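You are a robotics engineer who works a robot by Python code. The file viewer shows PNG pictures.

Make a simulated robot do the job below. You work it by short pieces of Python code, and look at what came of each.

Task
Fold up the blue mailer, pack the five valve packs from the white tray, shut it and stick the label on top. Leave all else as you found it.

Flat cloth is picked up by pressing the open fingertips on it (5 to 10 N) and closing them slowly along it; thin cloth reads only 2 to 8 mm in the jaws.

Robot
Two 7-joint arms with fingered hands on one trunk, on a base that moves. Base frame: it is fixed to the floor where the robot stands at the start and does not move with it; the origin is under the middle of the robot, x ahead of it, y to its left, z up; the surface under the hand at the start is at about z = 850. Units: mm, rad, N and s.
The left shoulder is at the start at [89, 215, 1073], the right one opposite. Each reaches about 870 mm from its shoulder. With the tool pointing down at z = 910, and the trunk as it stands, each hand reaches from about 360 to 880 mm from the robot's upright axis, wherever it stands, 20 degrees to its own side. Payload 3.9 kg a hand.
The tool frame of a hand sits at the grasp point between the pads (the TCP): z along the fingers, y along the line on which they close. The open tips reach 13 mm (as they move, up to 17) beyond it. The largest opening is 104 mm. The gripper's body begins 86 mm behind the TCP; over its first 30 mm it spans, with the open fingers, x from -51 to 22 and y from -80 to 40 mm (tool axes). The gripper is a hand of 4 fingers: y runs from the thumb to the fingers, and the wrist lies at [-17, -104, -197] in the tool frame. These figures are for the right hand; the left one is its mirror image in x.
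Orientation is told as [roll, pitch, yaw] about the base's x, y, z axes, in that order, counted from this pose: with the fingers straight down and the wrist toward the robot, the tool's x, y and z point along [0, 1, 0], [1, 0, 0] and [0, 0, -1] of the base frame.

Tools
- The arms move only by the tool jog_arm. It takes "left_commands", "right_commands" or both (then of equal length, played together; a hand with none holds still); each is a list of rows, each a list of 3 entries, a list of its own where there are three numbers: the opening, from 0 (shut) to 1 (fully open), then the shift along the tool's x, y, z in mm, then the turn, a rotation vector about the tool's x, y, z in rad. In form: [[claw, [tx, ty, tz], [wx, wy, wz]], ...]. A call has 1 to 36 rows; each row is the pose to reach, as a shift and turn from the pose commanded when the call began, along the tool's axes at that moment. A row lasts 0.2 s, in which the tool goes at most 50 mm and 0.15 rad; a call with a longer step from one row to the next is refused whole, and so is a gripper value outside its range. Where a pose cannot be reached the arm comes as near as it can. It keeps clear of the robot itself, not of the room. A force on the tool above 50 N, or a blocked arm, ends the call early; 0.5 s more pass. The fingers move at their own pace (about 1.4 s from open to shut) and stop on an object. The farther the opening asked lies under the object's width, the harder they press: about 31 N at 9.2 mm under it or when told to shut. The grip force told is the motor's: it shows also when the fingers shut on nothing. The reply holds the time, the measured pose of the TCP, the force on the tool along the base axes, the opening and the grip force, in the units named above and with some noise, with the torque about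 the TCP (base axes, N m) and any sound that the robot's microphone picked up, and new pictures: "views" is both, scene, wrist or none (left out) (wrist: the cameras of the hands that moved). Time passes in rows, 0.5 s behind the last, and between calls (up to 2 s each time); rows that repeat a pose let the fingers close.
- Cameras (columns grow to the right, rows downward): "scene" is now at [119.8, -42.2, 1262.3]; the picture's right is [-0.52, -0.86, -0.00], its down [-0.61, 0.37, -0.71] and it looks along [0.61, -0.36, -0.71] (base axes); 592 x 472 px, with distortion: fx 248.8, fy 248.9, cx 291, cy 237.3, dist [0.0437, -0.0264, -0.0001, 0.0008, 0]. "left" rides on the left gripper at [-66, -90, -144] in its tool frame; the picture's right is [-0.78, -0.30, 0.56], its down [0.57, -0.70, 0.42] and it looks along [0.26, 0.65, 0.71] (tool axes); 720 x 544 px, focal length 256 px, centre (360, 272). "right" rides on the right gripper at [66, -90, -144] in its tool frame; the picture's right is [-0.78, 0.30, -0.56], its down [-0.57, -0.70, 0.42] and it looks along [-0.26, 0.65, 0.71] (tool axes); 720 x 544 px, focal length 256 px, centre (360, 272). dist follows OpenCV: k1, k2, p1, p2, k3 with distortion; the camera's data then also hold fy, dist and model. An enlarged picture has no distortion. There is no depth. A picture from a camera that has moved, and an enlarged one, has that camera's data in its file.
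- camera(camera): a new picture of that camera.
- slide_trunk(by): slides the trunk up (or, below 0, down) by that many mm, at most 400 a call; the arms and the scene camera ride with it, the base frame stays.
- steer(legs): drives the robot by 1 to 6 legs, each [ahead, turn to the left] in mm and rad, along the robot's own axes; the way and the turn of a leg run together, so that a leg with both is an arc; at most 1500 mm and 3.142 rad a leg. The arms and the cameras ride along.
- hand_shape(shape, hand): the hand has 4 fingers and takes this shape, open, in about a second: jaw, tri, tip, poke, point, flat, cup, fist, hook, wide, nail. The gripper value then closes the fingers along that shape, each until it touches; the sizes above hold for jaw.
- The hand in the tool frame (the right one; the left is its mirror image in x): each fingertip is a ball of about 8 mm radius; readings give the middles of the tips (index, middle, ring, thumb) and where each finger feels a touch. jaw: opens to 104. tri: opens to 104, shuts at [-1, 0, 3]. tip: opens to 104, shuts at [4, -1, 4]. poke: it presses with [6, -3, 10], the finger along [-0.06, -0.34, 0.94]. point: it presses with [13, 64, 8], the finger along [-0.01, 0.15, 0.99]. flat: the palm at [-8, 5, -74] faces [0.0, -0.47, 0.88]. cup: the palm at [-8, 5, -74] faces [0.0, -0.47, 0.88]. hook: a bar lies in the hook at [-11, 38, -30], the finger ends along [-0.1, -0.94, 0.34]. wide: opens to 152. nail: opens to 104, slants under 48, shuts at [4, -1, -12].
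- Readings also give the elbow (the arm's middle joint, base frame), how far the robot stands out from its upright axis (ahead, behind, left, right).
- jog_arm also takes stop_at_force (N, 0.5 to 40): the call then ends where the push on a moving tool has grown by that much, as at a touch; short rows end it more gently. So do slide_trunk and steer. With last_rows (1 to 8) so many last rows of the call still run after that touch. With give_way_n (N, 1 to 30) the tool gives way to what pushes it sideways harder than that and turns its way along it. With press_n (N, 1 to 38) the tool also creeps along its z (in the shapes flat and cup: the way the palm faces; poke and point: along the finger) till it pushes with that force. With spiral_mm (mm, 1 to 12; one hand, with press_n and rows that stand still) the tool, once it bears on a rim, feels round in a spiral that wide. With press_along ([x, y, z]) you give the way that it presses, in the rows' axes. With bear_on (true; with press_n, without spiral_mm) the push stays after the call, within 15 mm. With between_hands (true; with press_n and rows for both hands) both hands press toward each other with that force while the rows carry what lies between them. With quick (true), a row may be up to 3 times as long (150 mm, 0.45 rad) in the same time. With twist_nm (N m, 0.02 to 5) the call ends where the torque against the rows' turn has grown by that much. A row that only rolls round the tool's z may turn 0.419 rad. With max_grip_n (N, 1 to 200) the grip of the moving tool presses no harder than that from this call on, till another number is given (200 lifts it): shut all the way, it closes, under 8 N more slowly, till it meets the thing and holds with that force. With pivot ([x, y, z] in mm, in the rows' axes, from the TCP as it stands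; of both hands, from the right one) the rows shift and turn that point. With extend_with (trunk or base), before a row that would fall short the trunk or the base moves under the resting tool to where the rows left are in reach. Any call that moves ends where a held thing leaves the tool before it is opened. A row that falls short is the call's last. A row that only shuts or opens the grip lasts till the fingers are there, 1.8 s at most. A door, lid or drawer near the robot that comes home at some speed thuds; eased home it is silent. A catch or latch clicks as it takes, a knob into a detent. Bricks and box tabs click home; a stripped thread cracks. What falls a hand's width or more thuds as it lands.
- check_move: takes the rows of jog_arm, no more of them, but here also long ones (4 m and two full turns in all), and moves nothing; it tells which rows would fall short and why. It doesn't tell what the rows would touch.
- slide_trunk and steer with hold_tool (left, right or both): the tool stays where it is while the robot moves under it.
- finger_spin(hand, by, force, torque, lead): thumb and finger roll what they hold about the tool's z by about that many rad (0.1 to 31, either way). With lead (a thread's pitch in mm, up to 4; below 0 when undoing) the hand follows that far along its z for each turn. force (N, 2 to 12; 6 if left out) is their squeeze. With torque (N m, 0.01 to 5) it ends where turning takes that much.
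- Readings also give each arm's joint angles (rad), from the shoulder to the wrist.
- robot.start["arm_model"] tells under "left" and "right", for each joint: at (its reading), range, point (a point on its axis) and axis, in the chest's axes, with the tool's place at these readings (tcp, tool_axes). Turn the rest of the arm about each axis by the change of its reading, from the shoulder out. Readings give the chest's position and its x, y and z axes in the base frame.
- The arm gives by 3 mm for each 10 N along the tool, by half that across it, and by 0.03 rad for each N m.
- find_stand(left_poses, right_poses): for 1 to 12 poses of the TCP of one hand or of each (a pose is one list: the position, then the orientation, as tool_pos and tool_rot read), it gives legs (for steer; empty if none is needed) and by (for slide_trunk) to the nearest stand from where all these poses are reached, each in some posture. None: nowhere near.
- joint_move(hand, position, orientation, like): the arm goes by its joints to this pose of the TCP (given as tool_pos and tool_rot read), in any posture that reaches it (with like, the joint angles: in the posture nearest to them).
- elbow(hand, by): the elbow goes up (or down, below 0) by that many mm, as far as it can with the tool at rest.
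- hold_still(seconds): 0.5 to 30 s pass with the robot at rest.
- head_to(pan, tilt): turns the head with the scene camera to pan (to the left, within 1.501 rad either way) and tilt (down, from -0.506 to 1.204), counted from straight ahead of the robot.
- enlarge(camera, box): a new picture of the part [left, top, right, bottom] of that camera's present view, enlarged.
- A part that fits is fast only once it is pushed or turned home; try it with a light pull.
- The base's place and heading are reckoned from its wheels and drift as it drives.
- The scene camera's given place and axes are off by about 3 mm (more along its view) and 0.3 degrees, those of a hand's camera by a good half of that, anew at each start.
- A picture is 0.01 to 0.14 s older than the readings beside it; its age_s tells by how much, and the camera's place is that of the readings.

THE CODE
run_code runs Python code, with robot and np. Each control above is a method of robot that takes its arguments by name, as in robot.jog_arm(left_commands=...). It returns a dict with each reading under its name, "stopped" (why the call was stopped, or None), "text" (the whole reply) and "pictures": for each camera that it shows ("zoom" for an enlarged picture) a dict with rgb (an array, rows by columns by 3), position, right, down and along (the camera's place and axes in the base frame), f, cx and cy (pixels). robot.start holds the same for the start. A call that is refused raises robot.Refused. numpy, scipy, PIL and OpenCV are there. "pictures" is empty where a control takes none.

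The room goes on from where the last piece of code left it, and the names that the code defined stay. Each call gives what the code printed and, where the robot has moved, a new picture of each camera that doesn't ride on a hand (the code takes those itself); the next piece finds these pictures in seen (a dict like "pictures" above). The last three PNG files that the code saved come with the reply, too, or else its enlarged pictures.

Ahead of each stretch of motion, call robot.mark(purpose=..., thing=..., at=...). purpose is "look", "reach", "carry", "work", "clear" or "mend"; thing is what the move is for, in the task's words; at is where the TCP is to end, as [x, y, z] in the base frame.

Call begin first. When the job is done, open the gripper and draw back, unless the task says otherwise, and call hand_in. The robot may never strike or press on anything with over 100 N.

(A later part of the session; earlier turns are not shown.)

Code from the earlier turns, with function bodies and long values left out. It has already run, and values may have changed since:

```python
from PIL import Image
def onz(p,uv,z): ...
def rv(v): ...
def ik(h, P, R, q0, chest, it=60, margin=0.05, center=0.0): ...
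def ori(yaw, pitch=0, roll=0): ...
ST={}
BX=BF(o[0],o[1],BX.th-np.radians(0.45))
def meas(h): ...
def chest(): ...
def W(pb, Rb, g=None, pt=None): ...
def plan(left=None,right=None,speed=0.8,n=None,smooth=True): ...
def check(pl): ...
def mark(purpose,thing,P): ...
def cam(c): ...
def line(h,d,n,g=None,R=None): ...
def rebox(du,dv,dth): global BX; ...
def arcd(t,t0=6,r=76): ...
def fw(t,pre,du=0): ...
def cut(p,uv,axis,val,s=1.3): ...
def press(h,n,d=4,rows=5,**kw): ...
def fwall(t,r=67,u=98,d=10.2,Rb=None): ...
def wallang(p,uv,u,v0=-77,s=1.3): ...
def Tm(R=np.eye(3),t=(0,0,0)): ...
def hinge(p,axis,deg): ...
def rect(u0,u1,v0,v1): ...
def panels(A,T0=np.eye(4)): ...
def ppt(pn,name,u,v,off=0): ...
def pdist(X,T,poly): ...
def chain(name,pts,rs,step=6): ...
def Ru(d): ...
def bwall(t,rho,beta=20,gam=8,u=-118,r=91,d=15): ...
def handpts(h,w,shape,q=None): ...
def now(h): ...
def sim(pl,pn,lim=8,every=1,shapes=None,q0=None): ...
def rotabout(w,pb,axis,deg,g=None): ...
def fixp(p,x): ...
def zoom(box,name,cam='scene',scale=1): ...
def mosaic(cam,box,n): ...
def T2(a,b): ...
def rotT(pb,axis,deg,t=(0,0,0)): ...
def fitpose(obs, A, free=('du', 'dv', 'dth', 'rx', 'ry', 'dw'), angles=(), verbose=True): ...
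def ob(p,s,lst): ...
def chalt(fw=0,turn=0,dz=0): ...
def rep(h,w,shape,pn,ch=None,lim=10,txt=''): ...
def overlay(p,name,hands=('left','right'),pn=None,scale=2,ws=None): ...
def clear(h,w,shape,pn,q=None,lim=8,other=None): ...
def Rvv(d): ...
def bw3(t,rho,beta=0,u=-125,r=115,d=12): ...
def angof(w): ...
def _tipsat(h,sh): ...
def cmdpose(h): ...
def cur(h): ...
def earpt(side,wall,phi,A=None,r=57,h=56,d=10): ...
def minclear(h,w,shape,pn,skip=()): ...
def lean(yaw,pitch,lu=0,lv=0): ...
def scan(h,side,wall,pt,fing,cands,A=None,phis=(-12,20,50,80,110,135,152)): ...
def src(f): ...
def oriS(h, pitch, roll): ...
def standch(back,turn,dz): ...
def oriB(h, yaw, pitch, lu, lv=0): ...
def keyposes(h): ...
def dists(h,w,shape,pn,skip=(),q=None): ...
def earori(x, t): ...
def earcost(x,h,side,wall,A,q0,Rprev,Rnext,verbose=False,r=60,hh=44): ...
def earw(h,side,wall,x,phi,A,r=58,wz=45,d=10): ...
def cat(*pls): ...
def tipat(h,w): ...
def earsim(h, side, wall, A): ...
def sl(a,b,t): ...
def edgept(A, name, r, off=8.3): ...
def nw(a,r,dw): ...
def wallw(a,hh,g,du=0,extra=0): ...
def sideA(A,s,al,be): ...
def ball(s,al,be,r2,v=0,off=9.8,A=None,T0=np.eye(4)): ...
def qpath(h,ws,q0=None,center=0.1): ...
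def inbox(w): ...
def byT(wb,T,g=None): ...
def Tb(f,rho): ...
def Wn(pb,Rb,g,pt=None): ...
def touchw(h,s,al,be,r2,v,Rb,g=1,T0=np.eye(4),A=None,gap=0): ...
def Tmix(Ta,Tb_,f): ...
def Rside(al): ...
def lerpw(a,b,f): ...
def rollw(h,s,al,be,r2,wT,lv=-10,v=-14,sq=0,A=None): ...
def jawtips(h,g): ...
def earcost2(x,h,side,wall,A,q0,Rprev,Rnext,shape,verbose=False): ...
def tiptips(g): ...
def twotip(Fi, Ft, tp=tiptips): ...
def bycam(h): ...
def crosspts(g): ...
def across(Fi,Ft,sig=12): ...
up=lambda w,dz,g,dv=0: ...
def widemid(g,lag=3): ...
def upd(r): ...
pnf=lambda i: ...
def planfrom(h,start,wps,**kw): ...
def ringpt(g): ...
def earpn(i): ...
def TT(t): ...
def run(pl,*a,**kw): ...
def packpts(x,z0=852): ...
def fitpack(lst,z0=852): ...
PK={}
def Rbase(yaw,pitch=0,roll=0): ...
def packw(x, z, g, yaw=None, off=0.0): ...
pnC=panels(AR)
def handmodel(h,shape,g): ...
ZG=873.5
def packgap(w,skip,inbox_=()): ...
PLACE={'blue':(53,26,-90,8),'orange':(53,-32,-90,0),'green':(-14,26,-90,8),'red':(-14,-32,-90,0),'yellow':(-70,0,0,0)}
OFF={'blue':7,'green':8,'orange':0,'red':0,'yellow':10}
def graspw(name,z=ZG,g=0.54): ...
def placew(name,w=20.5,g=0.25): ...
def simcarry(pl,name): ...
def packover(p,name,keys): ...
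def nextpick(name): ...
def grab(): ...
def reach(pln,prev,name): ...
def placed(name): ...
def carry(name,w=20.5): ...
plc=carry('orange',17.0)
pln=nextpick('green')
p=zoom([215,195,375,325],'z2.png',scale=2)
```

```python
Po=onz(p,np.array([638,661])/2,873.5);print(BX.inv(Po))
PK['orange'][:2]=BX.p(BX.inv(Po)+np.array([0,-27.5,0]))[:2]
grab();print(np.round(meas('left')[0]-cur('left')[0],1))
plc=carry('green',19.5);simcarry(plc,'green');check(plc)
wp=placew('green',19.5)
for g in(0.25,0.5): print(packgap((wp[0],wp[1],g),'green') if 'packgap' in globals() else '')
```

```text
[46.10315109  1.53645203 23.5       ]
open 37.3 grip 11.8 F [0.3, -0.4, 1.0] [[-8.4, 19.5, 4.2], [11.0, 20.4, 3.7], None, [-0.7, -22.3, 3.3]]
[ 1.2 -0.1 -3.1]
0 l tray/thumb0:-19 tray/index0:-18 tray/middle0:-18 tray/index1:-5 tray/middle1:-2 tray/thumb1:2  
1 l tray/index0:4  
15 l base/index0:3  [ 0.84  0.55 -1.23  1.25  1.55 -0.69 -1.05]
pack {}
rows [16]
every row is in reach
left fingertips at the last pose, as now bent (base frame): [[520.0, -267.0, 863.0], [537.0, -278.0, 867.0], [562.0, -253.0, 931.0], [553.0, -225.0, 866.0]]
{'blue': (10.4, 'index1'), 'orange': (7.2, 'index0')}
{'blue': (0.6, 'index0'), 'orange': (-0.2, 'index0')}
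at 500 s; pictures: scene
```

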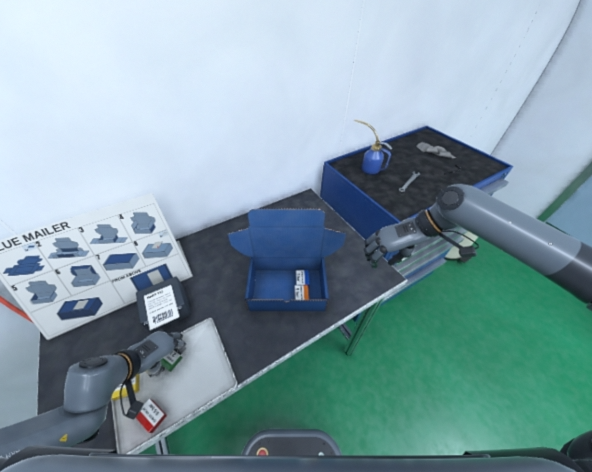

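```python
PLACE['green']=(-19,31,-90,8);PLACE['red']=(-19,-29,-90,0);PLACE['yellow']=(-74,0,0,0)
plc=carry('green',19.8);simcarry(plc,'green')
mark('carry','green valve pack',plc['left'][-1][0])
r=run(plc)
print(np.round(meas('left')[0]-plc['left'][-1][0],1))
p=zoom([215,195,375,325],'z2.png',scale=2)
pln=nextpick('red');sim(pln,pnC,lim=8);check(pln)
```

```text
0 l tray/thumb0:-19 tray/index0:-18 tray/middle0:-18 tray/index1:-5 tray/middle1:-2 tray/thumb1:2  
1 l tray/index0:4  
15 l base/index0:3  [ 0.84  0.56 -1.23  1.25  1.56 -0.69 -1.05]
pack {}
t 504.1 stopped: None
  > left joints allow a turn about the tool's z of: [0.698, -0.175]
  left box [-19.2  22.4  20. ] F [-0.1 -0.5  3.4] open 36.5 grip 12.2 q [ 1.02  0.58 -1.5   1.24  1.84 -0.54 -1.1 ]
     left_touch [[-8.9, 20.3, 4.3], [11.4, 20.1, 4.1], None, [0.1, -22.3, 2.8]]
  right box [259.  -27.6 198.8] F [ 0.2 -0.7  0. ] open 29.3 grip 0.0 q [ 0.54  1.21 -0.66  1.78  1.88 -1.13 -1.23]
[0.1 0.2 0.2]
0 l base/index0:3 base/thumb0:6 table/index0:6 base/middle0:7  
16 l tray/index0:2 tray/middle0:2 tray/thumb0:3  
17 l tray/thumb0:-19 tray/index0:-18 tray/middle0:-18 tray/index1:-4 tray/middle1:-4 tray/thumb1:1  
18 l tray/thumb0:-20 tray/index0:-19 tray/middle0:-19 tray/index1:-16 tray/middle1:-16 tray/thumb1:-10 tray/index2:7  [-0.98  0.63  0.11  1.87 -1.6   0.65  1.71]
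rows [19]
every row is in reach
left fingertips at the last pose, as now bent (base frame): [[363.0, 169.0, 868.0], [381.0, 178.0, 868.0], [384.0, 213.0, 937.0], [347.0, 220.0, 869.0]]
at 504 s; pictures: scene, z2.png
```

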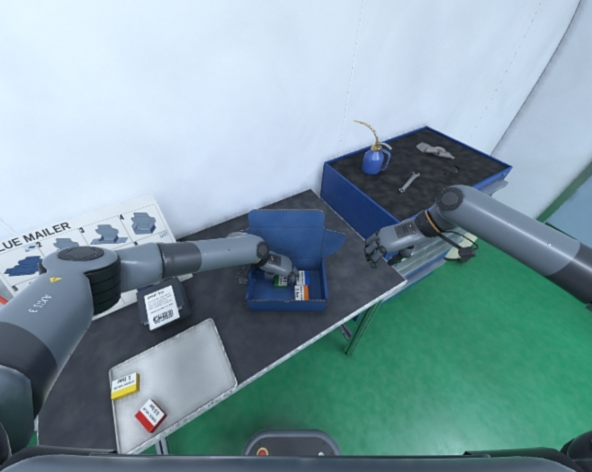

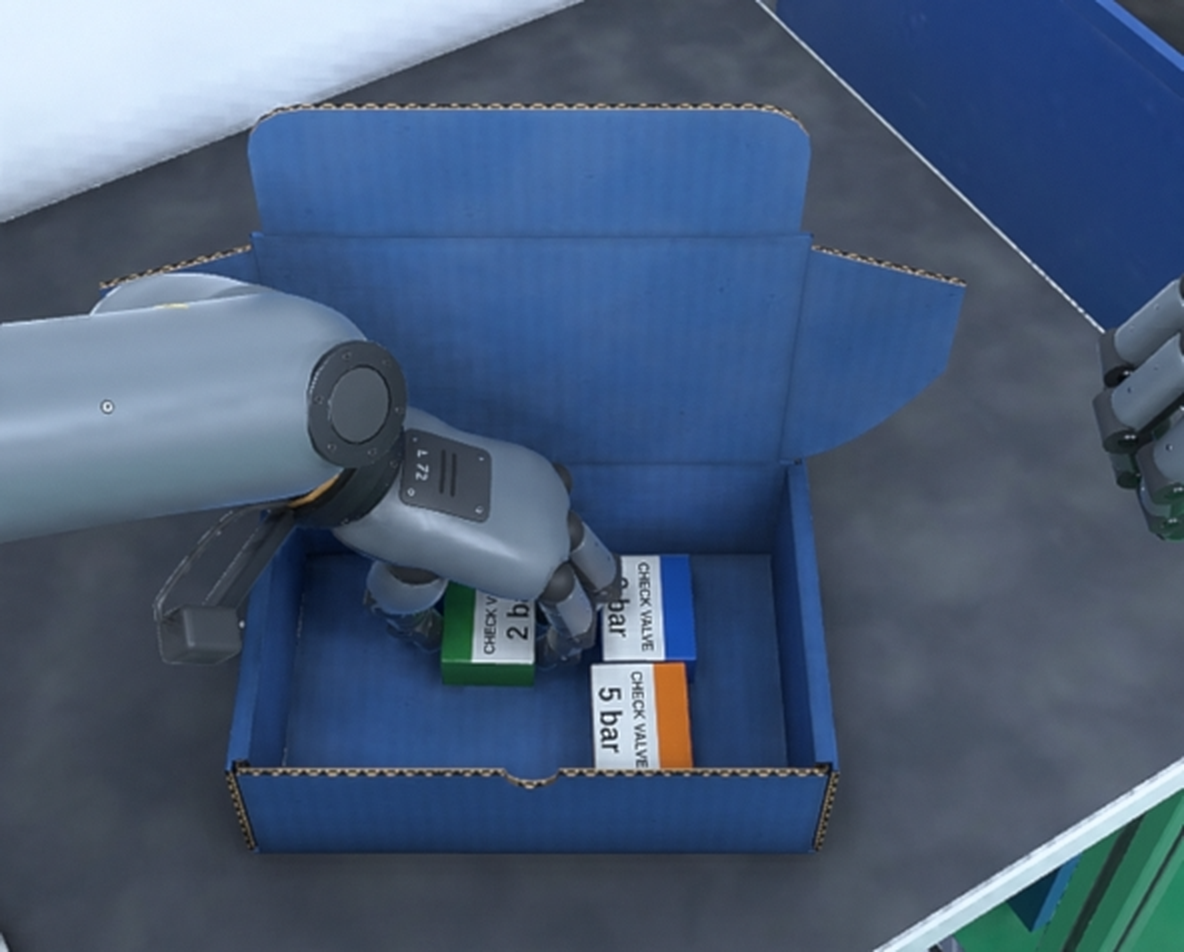

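```python
q=np.array(ST['left_joint angles'])
for w in pln['left']:
    q,ep,er=ik('left',w[0],w[1],q,chest(),center=0.1);print(np.round(q,2),round(ep,1))
print([j['range'] for j in robot.start['arm_model']['left']['joints']] if 'joints' in robot.start['arm_model']['left'] else robot.start['arm_model']['left'].keys())
```

```text
[ 0.95  0.57 -1.4   1.23  1.73 -0.59 -1.08] 0.0
[ 0.92  0.6  -1.34  1.29  1.65 -0.63 -1.03] 0.0
[ 0.91  0.66 -1.3   1.4   1.58 -0.67 -0.94] 0.0
[ 0.9   0.77 -1.27  1.6   1.49 -0.7  -0.8 ] 0.0
[ 0.83  0.9  -1.26  1.79  1.36 -0.66 -0.62] 0.0
[ 0.75  1.   -1.24  1.91  1.22 -0.62 -0.43] 0.0
[ 0.65  1.09 -1.19  2.    1.08 -0.6  -0.25] 0.0
[ 0.52  1.18 -1.14  2.09  0.94 -0.57 -0.09] 0.0
[ 0.38  1.28 -1.08  2.18  0.81 -0.53  0.06] 0.0
[ 0.22  1.37 -1.01  2.26  0.68 -0.48  0.19] 0.0
[ 0.05  1.47 -0.94  2.31  0.51 -0.4   0.34] 0.0
[-0.17  1.55 -0.84  2.33  0.29 -0.31  0.54] 0.0
[-0.46  1.59 -0.66  2.31  0.01 -0.21  0.8 ] 0.0
[-0.79  1.56 -0.4   2.27 -0.24 -0.13  1.  ] 0.1
[-1.05  1.46 -0.21  2.23 -0.39 -0.05  1.06] 0.1
[-1.1   0.8   0.16  2.07 -1.57  0.58  1.89] 0.1
[-1.06  0.7   0.15  1.98 -1.57  0.63  1.78] 0.1
[-1.01  0.65  0.12  1.91 -1.59  0.64  1.73] 0.1
[-0.98  0.63  0.11  1.87 -1.6   0.65  1.71] 0.0
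dict_keys(['at', 'range', 'point', 'axis', 'slides', 'tcp', 'tool_axes'])
at 504 s; pictures: none, as the robot has not moved
```

```python
def graspw2(name,pitch,roll,z=ZG,g=0.54):
    w=packw(PK[name],z,g,yaw=-60 if name!='yellow' else -10,off=OFF[name]);R=w[1]@rv([-np.radians(pitch),0,0])@rv([0,np.radians(roll),0])
    return (w[0]+w[1]@np.array([0,0,4.])-R@np.array([0,0,4.]),R,g)
print(np.round(ori(0,10)-ori(0,0)@rv([-np.radians(10),0,0]),3).any())
print(robot.start['arm_model']['left']['range'])
c=(*cur('left'),0.5);cb=inbox(c)
for name in('red','yellow'):
  for pitch in(-12,-6,0,6,12):
    for roll in(-8,0,8):
        wg=graspw2(name,pitch,roll);gb=inbox(wg)
        a=W(cb[0]+np.array([0,-1,26]),cb[1],0.5);b=W((cb[0][0]-6,min(cb[0][1],-5),98),cb[1],0.5);mid=W((-135,-100,112),sl(cb[1],gb[1],0.5),0.54)
        e=(wg[0]+np.array([-5,0,48]),wg[1],0.56);f=up(wg,20,0.55)
        pl=planfrom('left',c,[a,b,mid,e,f,wg]);Q=np.array([q for q,e_ in qpath('left',pl['left'])])
        print(name,pitch,roll,'maxstep',np.abs(np.diff(Q,axis=0)).max().round(2),'q6max',Q[:,5].max().round(2),Q[-1].round(2))
```

```text
False
[[-1.15192, 2.96706], [-0.40143, 2.56563], [-2.56563, 2.56563], [0.03491, 2.51327], [-2.86234, 2.86234], [-2.00713, 2.00713], [-3.00197, 3.00197]]
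red -12 -8 maxstep 0.52 q6max 0.03 [-0.52  1.6  -0.8   1.99 -0.54  0.02  1.51]
red -12 0 maxstep 0.57 q6max -0.14 [-0.39  1.64 -0.96  2.03 -0.85 -0.15  1.77]
red -12 8 maxstep 0.32 q6max -0.37 [-0.29  1.65 -1.13  2.1  -0.79 -0.37  1.61]
red -6 -8 maxstep 0.4 q6max 0.12 [-0.79  1.44 -0.51  1.95 -0.5   0.11  1.3 ]
red -6 0 maxstep 0.53 q6max 0.06 [-0.85  1.38 -0.41  1.95 -0.98  0.03  1.66]
red -6 8 maxstep 0.46 q6max -0.32 [-0.39  1.64 -1.    2.01 -1.24 -0.32  2.06]
red 0 -8 maxstep 1.01 q6max 0.44 [-0.93  1.08 -0.18  1.83 -1.02  0.41  1.57]
red 0 0 maxstep 1.14 q6max 0.65 [-0.98  0.62  0.11  1.87 -1.6   0.65  1.71]
red 0 8 maxstep 1.01 q6max -0.15 [-0.37  1.64 -1.01  1.96 -1.59 -0.39  2.42]
red 6 -8 maxstep 1.12 q6max 0.6 [-0.95  0.83 -0.04  1.77 -1.1   0.6   1.45]
red 6 0 maxstep 1.17 q6max 0.84 [-0.96  0.36  0.23  1.82 -1.58  0.84  1.48]
red 6 8 maxstep 0.95 q6max 0.89 [-0.97  0.12  0.32  1.87 -1.72  0.87  1.33]
red 12 -8 maxstep 1.14 q6max 0.69 [-0.95  0.74 -0.02  1.72 -0.98  0.69  1.27]
red 12 0 maxstep 0.71 q6max 0.96 [-0.93  0.23  0.31  1.76 -1.51  0.96  1.32]
red 12 8 maxstep 1.0 q6max 0.94 [-0.96  0.07  0.34  1.81 -1.57  0.93  1.18]
yellow -12 -8 maxstep 0.25 q6max -0.36 [-0.71  1.45 -0.5   1.97 -0.14 -0.36  1.86]
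yellow -12 0 maxstep 0.27 q6max -0.52 [-0.44  1.59 -0.82  2.03 -0.19 -0.53  1.98]
yellow -12 8 maxstep 0.23 q6max -0.59 [-0.35  1.56 -0.9   2.09 -0.09 -0.74  1.8 ]
yellow -6 -8 maxstep 0.21 q6max -0.37 [-0.85  1.19 -0.31  1.97 -0.21 -0.37  1.65]
yellow -6 0 maxstep 0.25 q6max -0.56 [-0.6   1.5  -0.68  2.   -0.4  -0.56  2.07]
yellow -6 8 maxstep 0.24 q6max -0.59 [-0.42  1.52 -0.86  2.07 -0.3  -0.77  1.94]
yellow 0 -8 maxstep 0.21 q6max -0.33 [-0.91  0.96 -0.21  1.95 -0.32 -0.33  1.5 ]
yellow 0 0 maxstep 0.23 q6max -0.55 [-0.8   1.25 -0.43  1.97 -0.54 -0.55  1.92]
yellow 0 8 maxstep 0.24 q6max -0.59 [-0.5   1.47 -0.82  2.03 -0.5  -0.81  2.05]
yellow 6 -8 maxstep 0.21 q6max -0.24 [-0.94  0.73 -0.13  1.92 -0.44 -0.24  1.38]
yellow 6 0 maxstep 0.23 q6max -0.45 [-0.9   0.93 -0.26  1.93 -0.7  -0.45  1.74]
yellow 6 8 maxstep 0.24 q6max -0.58 [-0.58  1.39 -0.77  1.99 -0.68 -0.85  2.13]
yellow 12 -8 maxstep 0.21 q6max -0.11 [-0.94  0.5  -0.05  1.88 -0.54 -0.11  1.27]
yellow 12 0 maxstep 0.23 q6max -0.27 [-0.94  0.57 -0.1   1.88 -0.86 -0.27  1.56]
yellow 12 8 maxstep 0.25 q6max -0.57 [-0.64  1.3  -0.71  1.94 -0.86 -0.88  2.19]
at 504 s; pictures: none, as the robot has not moved
```

```python
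name='red'
for dy in(0,6):
  for pitch in(-5,-3,0):
    for roll in(10,14):
        x=PK['red'].copy();PK['tmp']=x;PK['tmp'][2]+=np.radians(dy);OFF['tmp']=0
        wg=graspw2('tmp',pitch,roll);gb=inbox(wg);del PK['tmp']
        a=W(cb[0]+np.array([0,-1,26]),cb[1],0.5);b=W((cb[0][0]-6,min(cb[0][1],-5),98),cb[1],0.5);mid=W((-135,-100,112),sl(cb[1],gb[1],0.5),0.54)
        e=(wg[0]+np.array([-5,0,48]),wg[1],0.56);f=up(wg,20,0.55)
        pl=planfrom('left',c,[a,b,mid,e,f,wg]);Q=np.array([q for q,e_ in qpath('left',pl['left'])])
        wp=W(np.array([-19,-29,16.5]),ori(-90,pitch,roll),0.5,pt=(0,0,4))
        print(dy,pitch,roll,'maxstep',np.abs(np.diff(Q,axis=0)).max().round(2),'q6max',Q[:,5].max().round(2),Q[-1].round(2),clear('left',wp,'tri',pnC,np.array(ST['left_joint angles']),10,None) if 0 else '')
        if dy==0: sim({'left':[wp]},pnC,lim=10)
```

```text
0 -5 10 maxstep 0.44 q6max -0.36 [-0.38  1.63 -1.04  2.02 -1.25 -0.38  2.03] 
0 l base/index0:1 table/index0:4 base/middle0:5 table/middle0:8 base/thumb0:10  [ 1.07  0.69 -1.72  1.55  1.35 -0.38 -0.54]
0 -5 14 maxstep 0.36 q6max -0.45 [-0.34  1.62 -1.12  2.04 -1.17 -0.49  1.89] 
0 l base/index0:-0 table/index0:3 base/middle0:5 table/middle0:8 front/index2:9 base/thumb0:10  [ 1.06  0.71 -1.77  1.58  1.09 -0.32 -0.34]
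0 -3 10 maxstep 0.44 q6max -0.32 [-0.4   1.63 -1.01  2.   -1.37 -0.39  2.15] 
0 l base/index0:2 table/index0:5 base/middle0:6 base/thumb0:9 table/middle0:9  [ 1.05  0.71 -1.69  1.54  1.4  -0.37 -0.61]
0 -3 14 maxstep 0.39 q6max -0.41 [-0.36  1.62 -1.1   2.02 -1.27 -0.49  1.99] 
0 l base/index0:1 table/index0:4 base/middle0:7 base/thumb0:9 front/index2:9 table/middle0:10  [ 1.05  0.73 -1.75  1.58  1.14 -0.29 -0.4 ]
0 0 10 maxstep 0.8 q6max -0.19 [-0.4   1.63 -1.01  1.97 -1.52 -0.42  2.31] 
0 l base/index0:4 table/index0:7 base/thumb0:7 base/middle0:8 table/thumb0:10  [ 1.    0.72 -1.63  1.54  1.49 -0.37 -0.74]
0 0 14 maxstep 0.4 q6max -0.36 [-0.39  1.61 -1.06  1.99 -1.41 -0.51  2.13] 
0 l base/index0:3 table/index0:6 base/thumb0:7 base/middle0:8 table/thumb0:10  [ 1.01  0.74 -1.71  1.58  1.24 -0.26 -0.52]
6 -5 10 maxstep 0.36 q6max -0.44 [-0.36  1.62 -1.09  2.04 -1.12 -0.47  1.98] 
6 -5 14 maxstep 0.3 q6max -0.53 [-0.34  1.6  -1.15  2.07 -1.06 -0.56  1.85] 
6 -3 10 maxstep 0.39 q6max -0.41 [-0.38  1.62 -1.07  2.02 -1.22 -0.47  2.08] 
6 -3 14 maxstep 0.32 q6max -0.5 [-0.35  1.6  -1.14  2.05 -1.15 -0.57  1.94] 
6 0 10 maxstep 0.36 q6max -0.36 [-0.43  1.61 -1.01  1.99 -1.36 -0.48  2.21] 
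6 0 14 maxstep 0.35 q6max -0.46 [-0.37  1.6  -1.13  2.01 -1.27 -0.59  2.06]
at 504 s; pictures: none, as the robot has not moved
```

```python
PITCH={'red':-3};DYAW={'red':4};DZ={'red':1.5}
PLACE['red']=(-19,-29,-90,10)
def graspw(name,z=ZG,g=0.54):
    roll=PLACE[name][3];x=PK[name].copy();x[2]+=np.radians(DYAW.get(name,0))
    w=packw(x,z+DZ.get(name,0),g,yaw=-60 if name!='yellow' else -10,off=OFF[name]);R=w[1]@rv([-np.radians(PITCH.get(name,0)),0,0])@rv([0,np.radians(roll),0])
    return (w[0]+w[1]@np.array([0,0,4.])-R@np.array([0,0,4.]),R,g)
def placew(name,w=20.5,g=0.25):
    u,v,yaw,roll=PLACE[name];c=np.array([u,v,w-4.])-ori(yaw,0)[:,0]*OFF[name]
    return W(c,ori(yaw,0)@rv([-np.radians(PITCH.get(name,0)),0,0])@rv([0,np.radians(roll),0]),g,pt=(0,0,4))
pln=nextpick('red');pln['left'][0]=up(pln['left'][0],2.5,0.49)
sim(pln,pnC,lim=6);print(packgap(pln['left'][-1],'x'))
c_=robot.check_move if 0 else None
check(pln)
reach(pln,'green','red');placed('green')
p=zoom([215,195,375,325],'z2.png',scale=2);p1=zoom([85,325,235,455],'z1.png',scale=2)
```

```text
0 l base/index0:6  
17 l tray/index0:-2 tray/middle0:2 tray/thumb0:5  
18 l tray/index0:-18 tray/middle0:-18 tray/thumb0:-17 tray/index1:-7 tray/middle1:-4 tray/thumb1:4  
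19 l tray/index0:-19 tray/middle0:-19 tray/thumb0:-19 tray/index1:-18 tray/middle1:-14 tray/thumb1:-7 tray/index2:4  [-0.4   1.63 -1.04  2.02 -1.27 -0.44  2.1 ]
{'red': (5.7, 'middle0')}
rows [20]
every row is in reach
left fingertips at the last pose, as now bent (base frame): [[365.0, 169.0, 867.0], [382.0, 179.0, 871.0], [374.0, 205.0, 943.0], [345.0, 219.0, 872.0]]
None [-0.5, 0.8, 0.8] [ 0.4  0.5 -4.6] [-0.45, 1.613, -0.977, 2.009, -1.286, -0.424, 2.103] None None
at 509 s; pictures: scene, z2.png, z1.png
```

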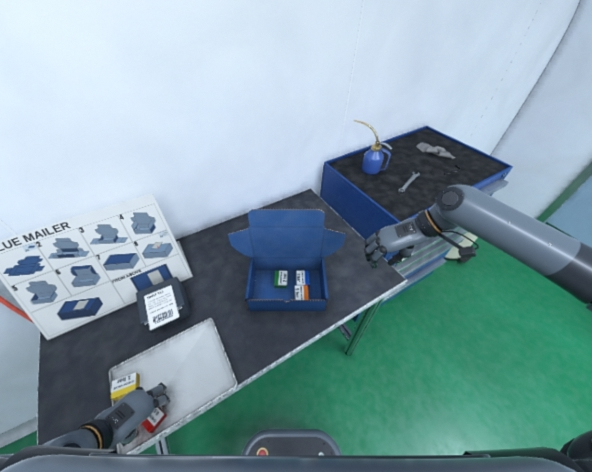

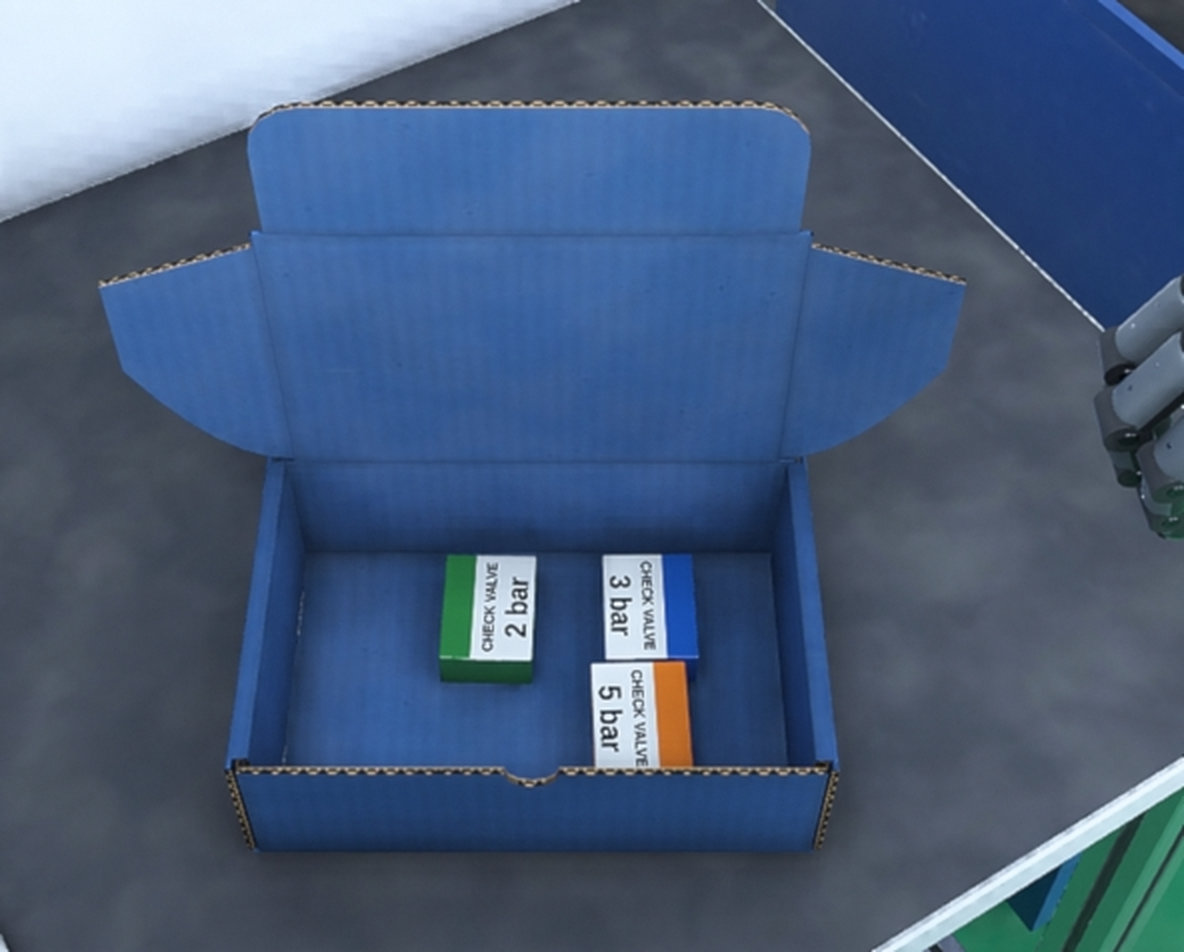

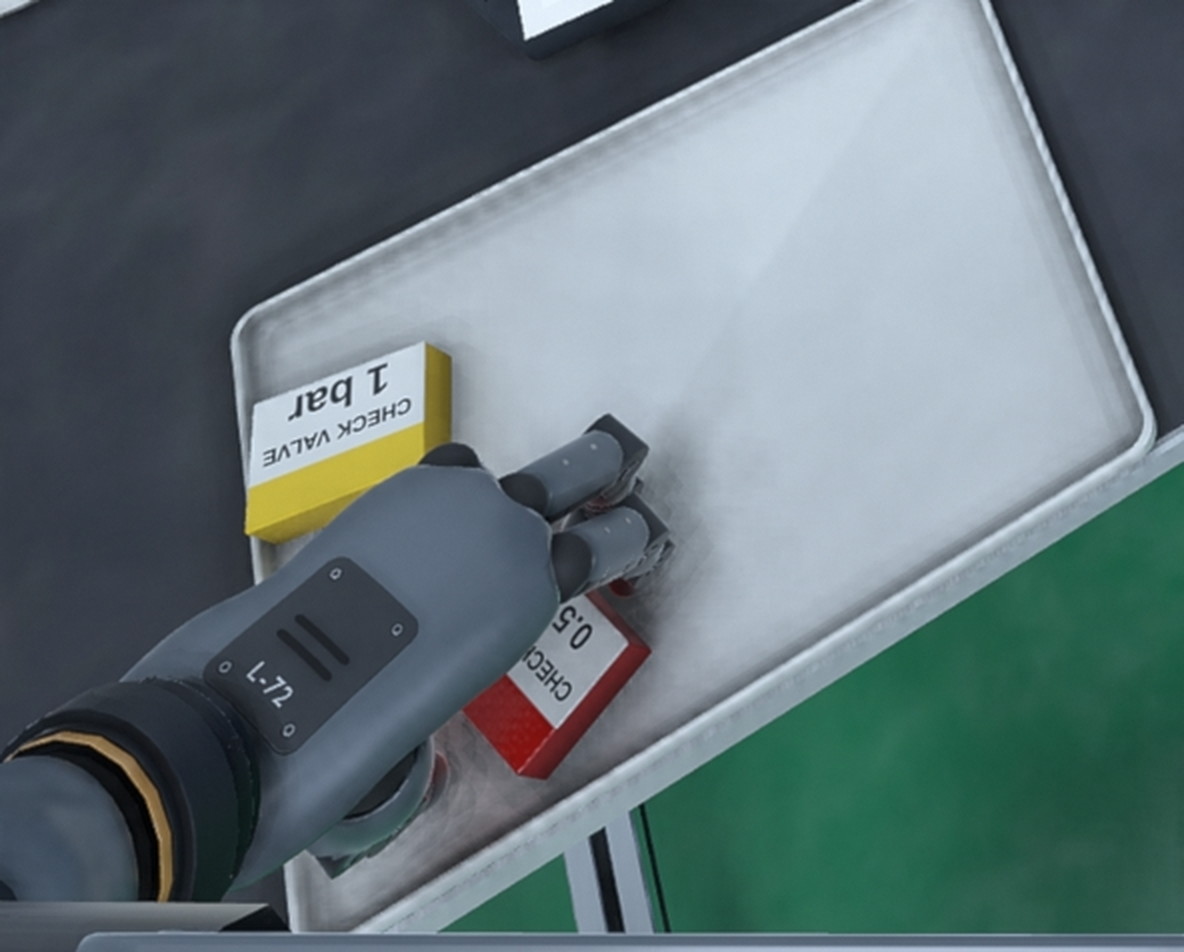

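```python
Pg=np.mean([onz(p,np.array(uv)/2,873.5) for uv in [(446,555),(536,556),(534,661),(440,659)]],0);print(BX.inv(Pg));PK['green'][:2]=Pg[:2]
grab();dz=np.round(meas('left')[0]-cur('left')[0],1);print(dz)
plc=carry('red',20.5);simcarry(plc,'red');check(plc)
wp=placew('red',20.5)
for g in(0.25,0.49): print(packgap((wp[0],wp[1],g),'red'))
Q=np.array([q for q,e_ in qpath('left',plc['left'])]);print(np.abs(np.diff(Q,axis=0)).max().round(2),Q[:,5].round(2))
```

```text
[-22.11099682  30.71538406  23.5       ]
open 36.4 grip 12.1 F [-0.5, -0.3, 0.5] [[-8.8, 21.1, 4.3], [10.6, 20.8, 3.3], None, [-0.5, -21.2, 3.4]]
[ 0.7  0.2 -4.2]
0 l tray/index0:-18 tray/middle0:-17 tray/thumb0:-16 tray/index1:-5 tray/middle1:-1  
1 l tray/index0:5  
17 l base/index0:3  [ 0.81  0.69 -1.37  1.54  1.26 -0.59 -0.71]
pack {}
rows [18]
every row is in reach
left fingertips at the last pose, as now bent (base frame): [[476.0, -241.0, 863.0], [492.0, -251.0, 866.0], [514.0, -228.0, 934.0], [508.0, -198.0, 868.0]]
{'orange': (7.0, 'index1')}
{'orange': (-2.3, 'index0')}
0.32 [-0.46 -0.5  -0.47 -0.42 -0.4  -0.41 -0.45 -0.48 -0.51 -0.52 -0.53 -0.53
 -0.54 -0.56 -0.58 -0.57 -0.57 -0.59]
at 511 s; pictures: scene
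```

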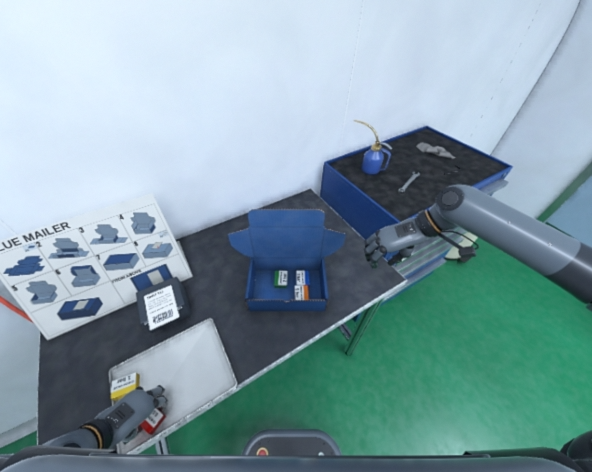

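```python
PLACE['red']=(-20,-30,-90,10)
plc=carry('red',20.5)
mark('carry','red valve pack',plc['left'][-1][0])
r=run(plc)
print(np.round(meas('left')[0]-plc['left'][-1][0],1))
p=zoom([215,195,375,325],'z2.png',scale=2)
pln=nextpick('yellow');sim(pln,pnC,lim=8);check(pln)
Q=np.array([q for q,e_ in qpath('left',pln['left'])]);print(np.abs(np.diff(Q,axis=0)).max().round(2),Q[:,5].round(2))
wp=placew('yellow',19.5);sim({'left':[wp,(wp[0],wp[1],0.5)]},pnC,lim=14)
```

```text
t 514.6 stopped: None
  > left joints allow a turn about the tool's z of: [0.0, 0.0]
  left box [-18.5 -30.7  20.3] F [-0.8  1.1  2.5] open 36.4 grip 11.6 q [ 1.09  0.71 -1.74  1.56  1.39 -0.33 -0.56]
     left_touch [[-9.3, 19.1, 4.2], [10.4, 19.9, 4.4], None, [0.2, -22.1, 2.9]]
  right box [258.9 -27.4 198.8] F [0.2 0.2 0.3] open 29.3 grip 0.1 q [ 0.54  1.21 -0.66  1.78  1.88 -1.13 -1.22]
[-0.6 -1.1 -0.1]
0 l base/index0:2 table/index0:5 base/middle0:6  
21 l tray/index0:1 tray/middle0:1 tray/thumb0:2  
22 l tray/thumb0:-19 tray/index0:-18 tray/middle0:-18 tray/index1:-4 tray/middle1:-4 tray/thumb1:1  
23 l tray/thumb0:-20 tray/index0:-19 tray/middle0:-19 tray/index1:-16 tray/middle1:-16 tray/thumb1:-10 tray/index2:7  [-0.78  1.3  -0.47  1.97 -0.57 -0.56  1.99]
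rows [24]
every row is in reach
left fingertips at the last pose, as now bent (base frame): [[478.0, 221.0, 869.0], [481.0, 241.0, 870.0], [453.0, 263.0, 937.0], [426.0, 237.0, 870.0]]
0.21 [-0.4  -0.47 -0.54 -0.62 -0.62 -0.62 -0.64 -0.67 -0.7  -0.74 -0.77 -0.81
 -0.83 -0.83 -0.81 -0.79 -0.75 -0.72 -0.68 -0.65 -0.61 -0.58 -0.57 -0.56]
0 l iL/ring:4 base/index0:5 base/middle0:5 sL/ring:6 base/thumb0:6 table/index0:8 table/middle0:8  
1 l iL/ring:4 base/index0:5 base/middle0:5 sL/ring:6 base/thumb0:6 table/index0:8 table/middle0:8  [ 0.33  0.42 -0.94  1.49 -0.07 -1.    1.12]
at 515 s; pictures: scene, z2.png
```

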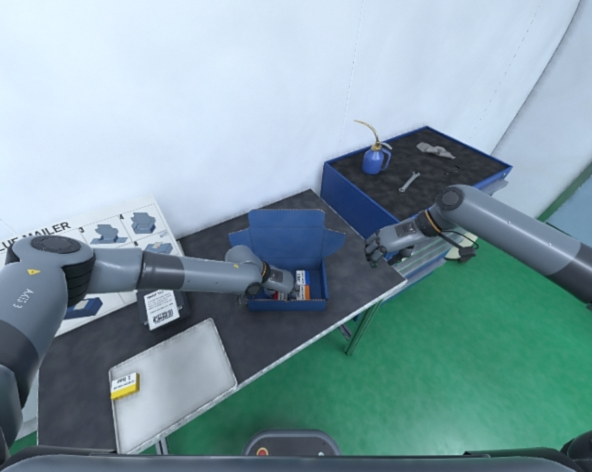

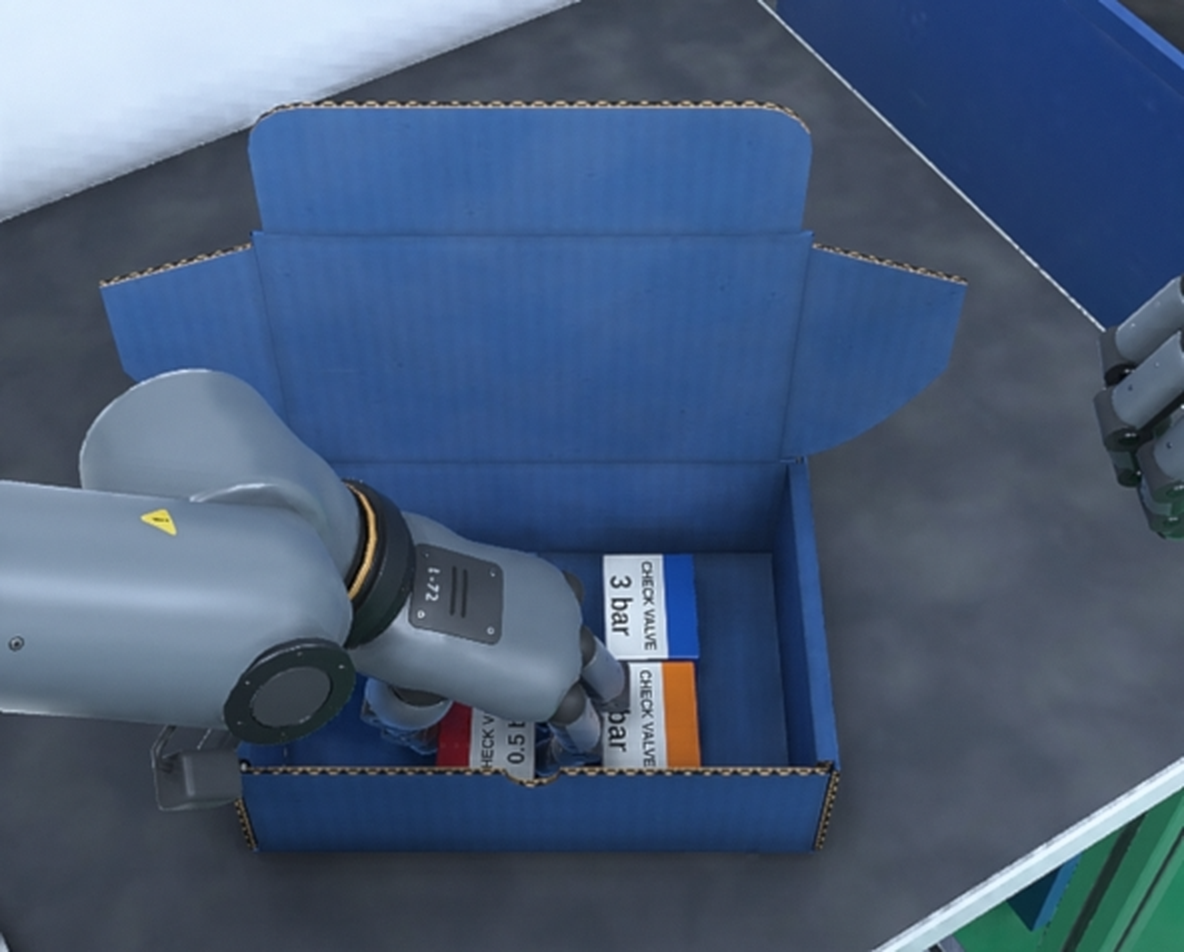

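```python
PLACE['yellow']=(-75,0,0,8)
wp=placew('yellow',19.5);sim({'left':[wp,(wp[0],wp[1],0.5)]},pnC,lim=14)
pln=nextpick('yellow');w0=pln['left'][0]
pln['left'][0]=(w0[0]+BX.M@np.array([-2,0,2.5]),w0[1],0.49)
for i in(1,2): w=pln['left'][i];pln['left'][i]=(w[0]+BX.M@np.array([-2,0,0.]),w[1],w[2])
sim(pln,pnC,lim=6);check(pln)
reach(pln,'red','yellow');placed('red')
p=zoom([215,195,375,325],'z2.png',scale=2);p1=zoom([55,305,205,435],'z1.png',scale=2)
```

```text
0 l base/index0:3 base/thumb0:6 table/index0:6 base/middle0:6 table/thumb0:9 table/middle0:9 iL/ring:11  
1 l base/index0:3 base/thumb0:6 table/index0:6 base/middle0:6 table/thumb0:9 table/middle0:9 iL/ring:11  [ 0.37  0.38 -0.99  1.44 -0.13 -1.12  1.11]
0 l base/index0:4  
21 l tray/index0:-1 tray/thumb0:2 tray/middle0:2  
22 l tray/thumb0:-19 tray/index0:-18 tray/middle0:-18 tray/index1:-6 tray/middle1:-3 tray/thumb1:1  
23 l tray/thumb0:-20 tray/index0:-19 tray/middle0:-19 tray/index1:-17 tray/middle1:-14 tray/thumb1:-10 tray/index2:5  [-0.49  1.48 -0.83  2.04 -0.5  -0.81  2.06]
rows [24]
every row is in reach
left fingertips at the last pose, as now bent (base frame): [[478.0, 221.0, 867.0], [481.0, 240.0, 871.0], [451.0, 254.0, 940.0], [426.0, 237.0, 870.0]]
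None [0.3, -0.6, -0.7] [ 0.6  0.1 -3. ] [-0.278, 1.564, -1.091, 2.046, -0.51, -0.838, 2.192] None None
at 520 s; pictures: scene, z2.png, z1.png
```

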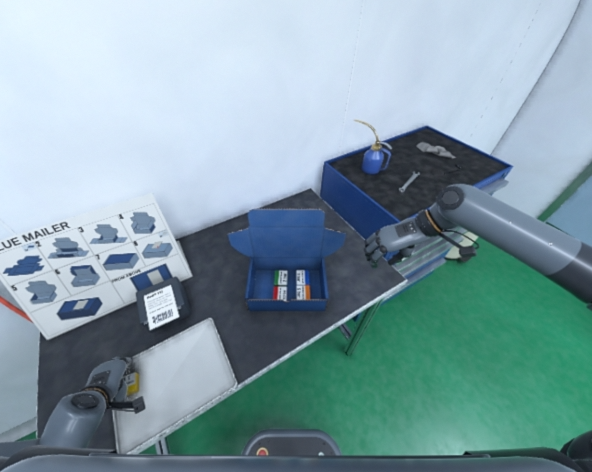

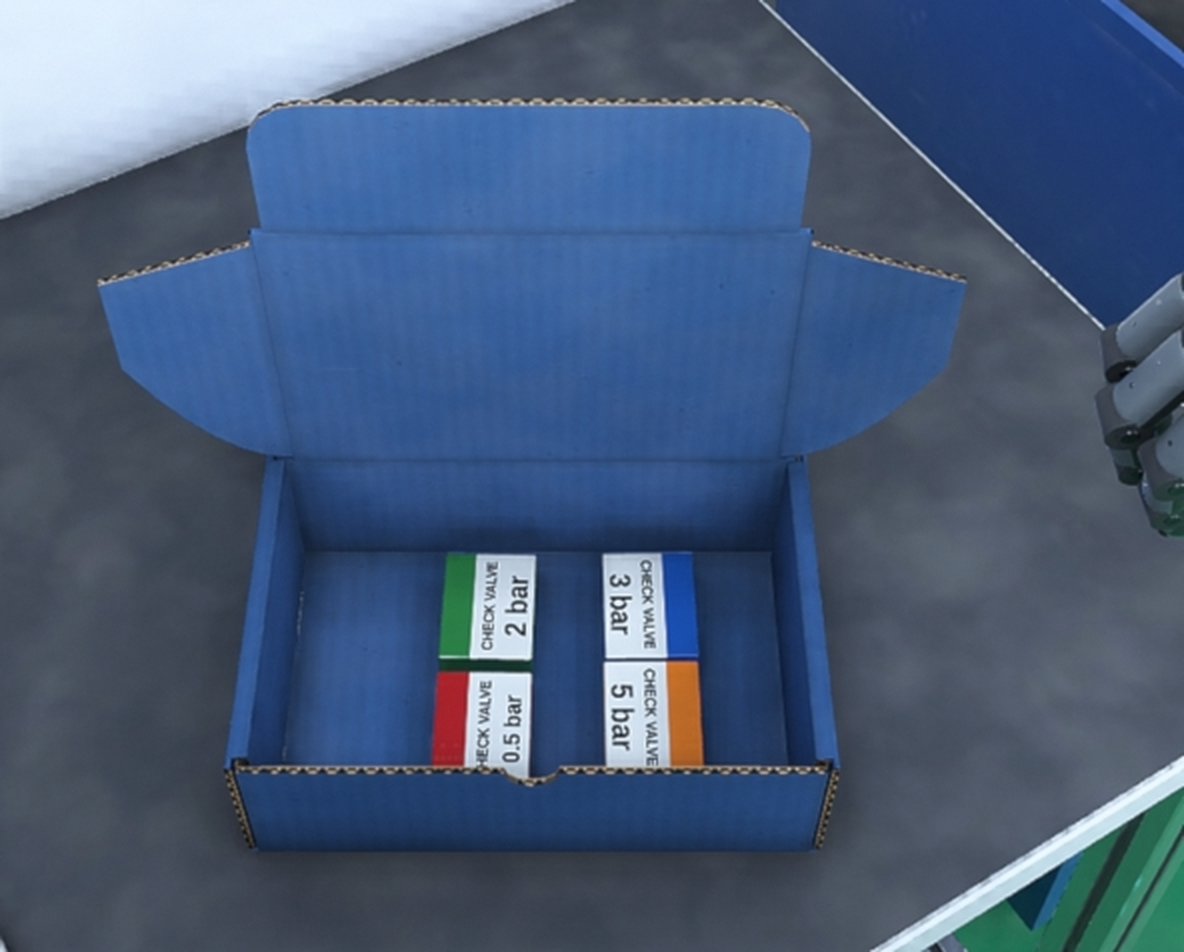

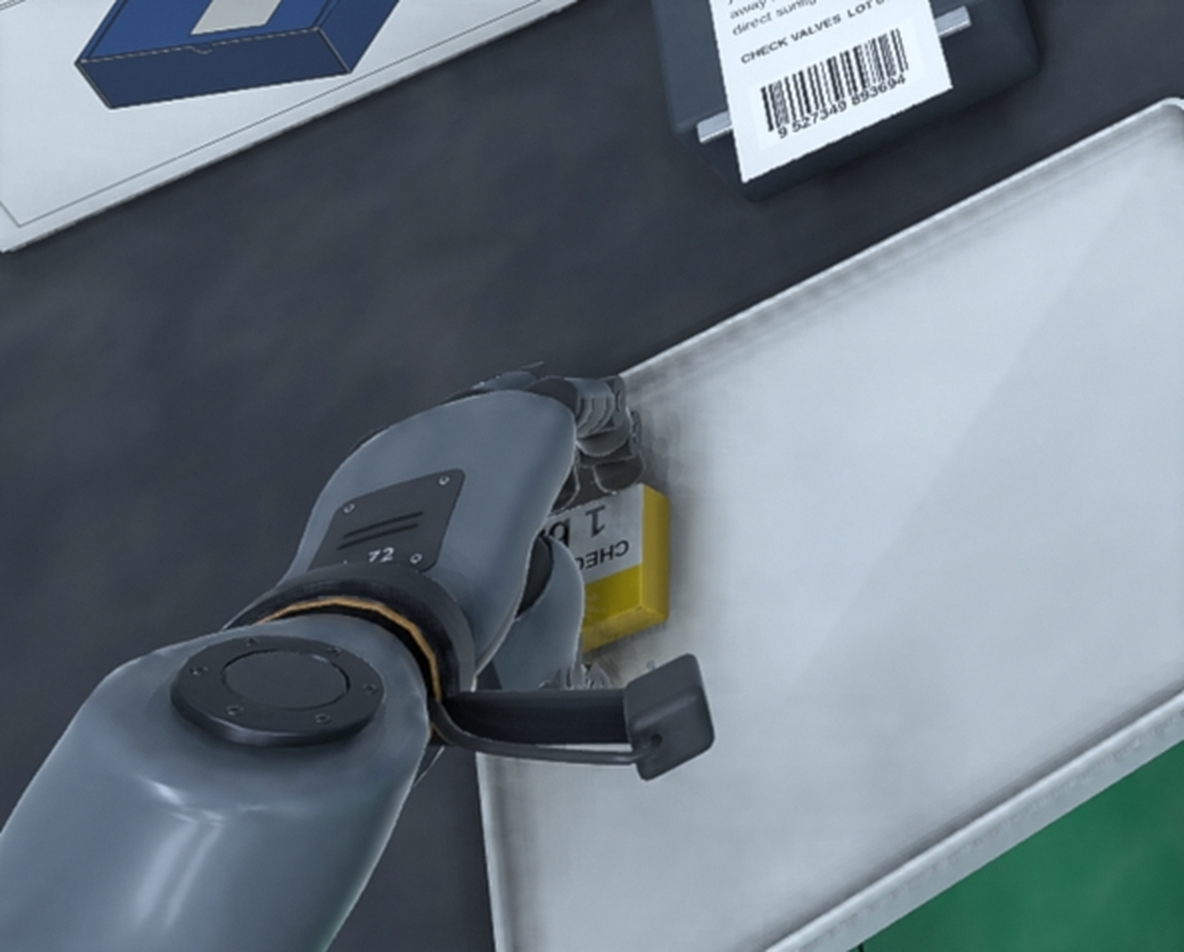

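```python
for nm,l in dict(red=[(437,672),(531,673)],green=[(446,554),(536,555),(534,660),(440,657)],orange=[(604,661),(698,660)]).items():
    print(nm,[BX.inv(onz(p,np.array(uv)/2,873.5)).round(1)[:2].tolist() for uv in l])
grab();dz=np.round(meas('left')[0]-cur('left')[0],1);print(dz)
pc=cam('left')
Image.fromarray(pc['rgb']).save('l.png')
```

```text
red [[-44.3, -4.2], [-2.0, -4.7]]
green [[-43.1, 59.1], [-0.6, 58.6], [-0.7, 2.0], [-43.3, 3.5]]
orange [[30.9, 1.5], [73.4, 2.1]]
open 36.9 grip 12.1 F [0.5, 0.0, 0.4] [[-9.0, 19.8, 4.6], [10.9, 19.9, 4.2], None, [-0.4, -22.7, 3.4]]
[ 0.6  0.3 -2.9]
at 522 s; pictures: scene, l.png
```

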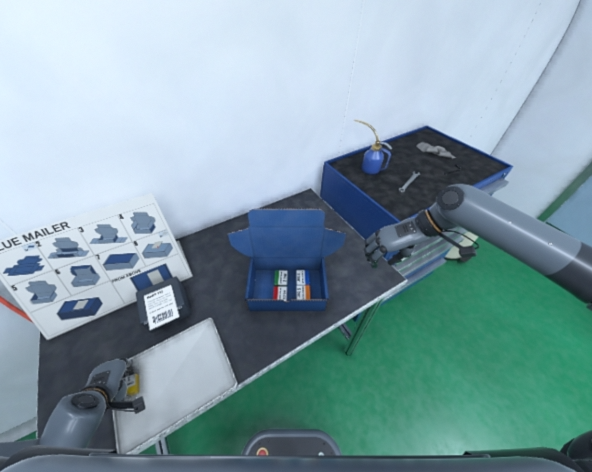

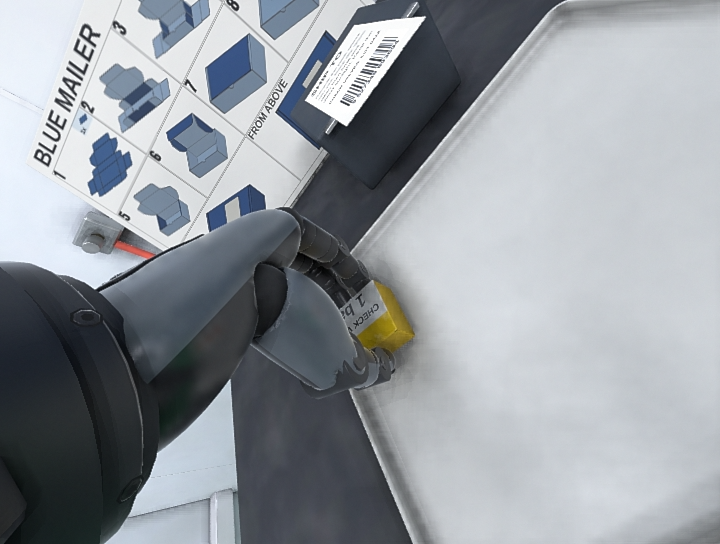

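```python
pLab1=zoom([270,0,470,160],'l1.png',cam='left',scale=1.5)
pLabS=zoom([125,270,205,340],'l2.png',scale=2)
pY=zoom([320,255,440,365],'l3.png',cam='left',scale=1.5)
```

```text
at 522 s; pictures: l1.png, l2.png, l3.png
```

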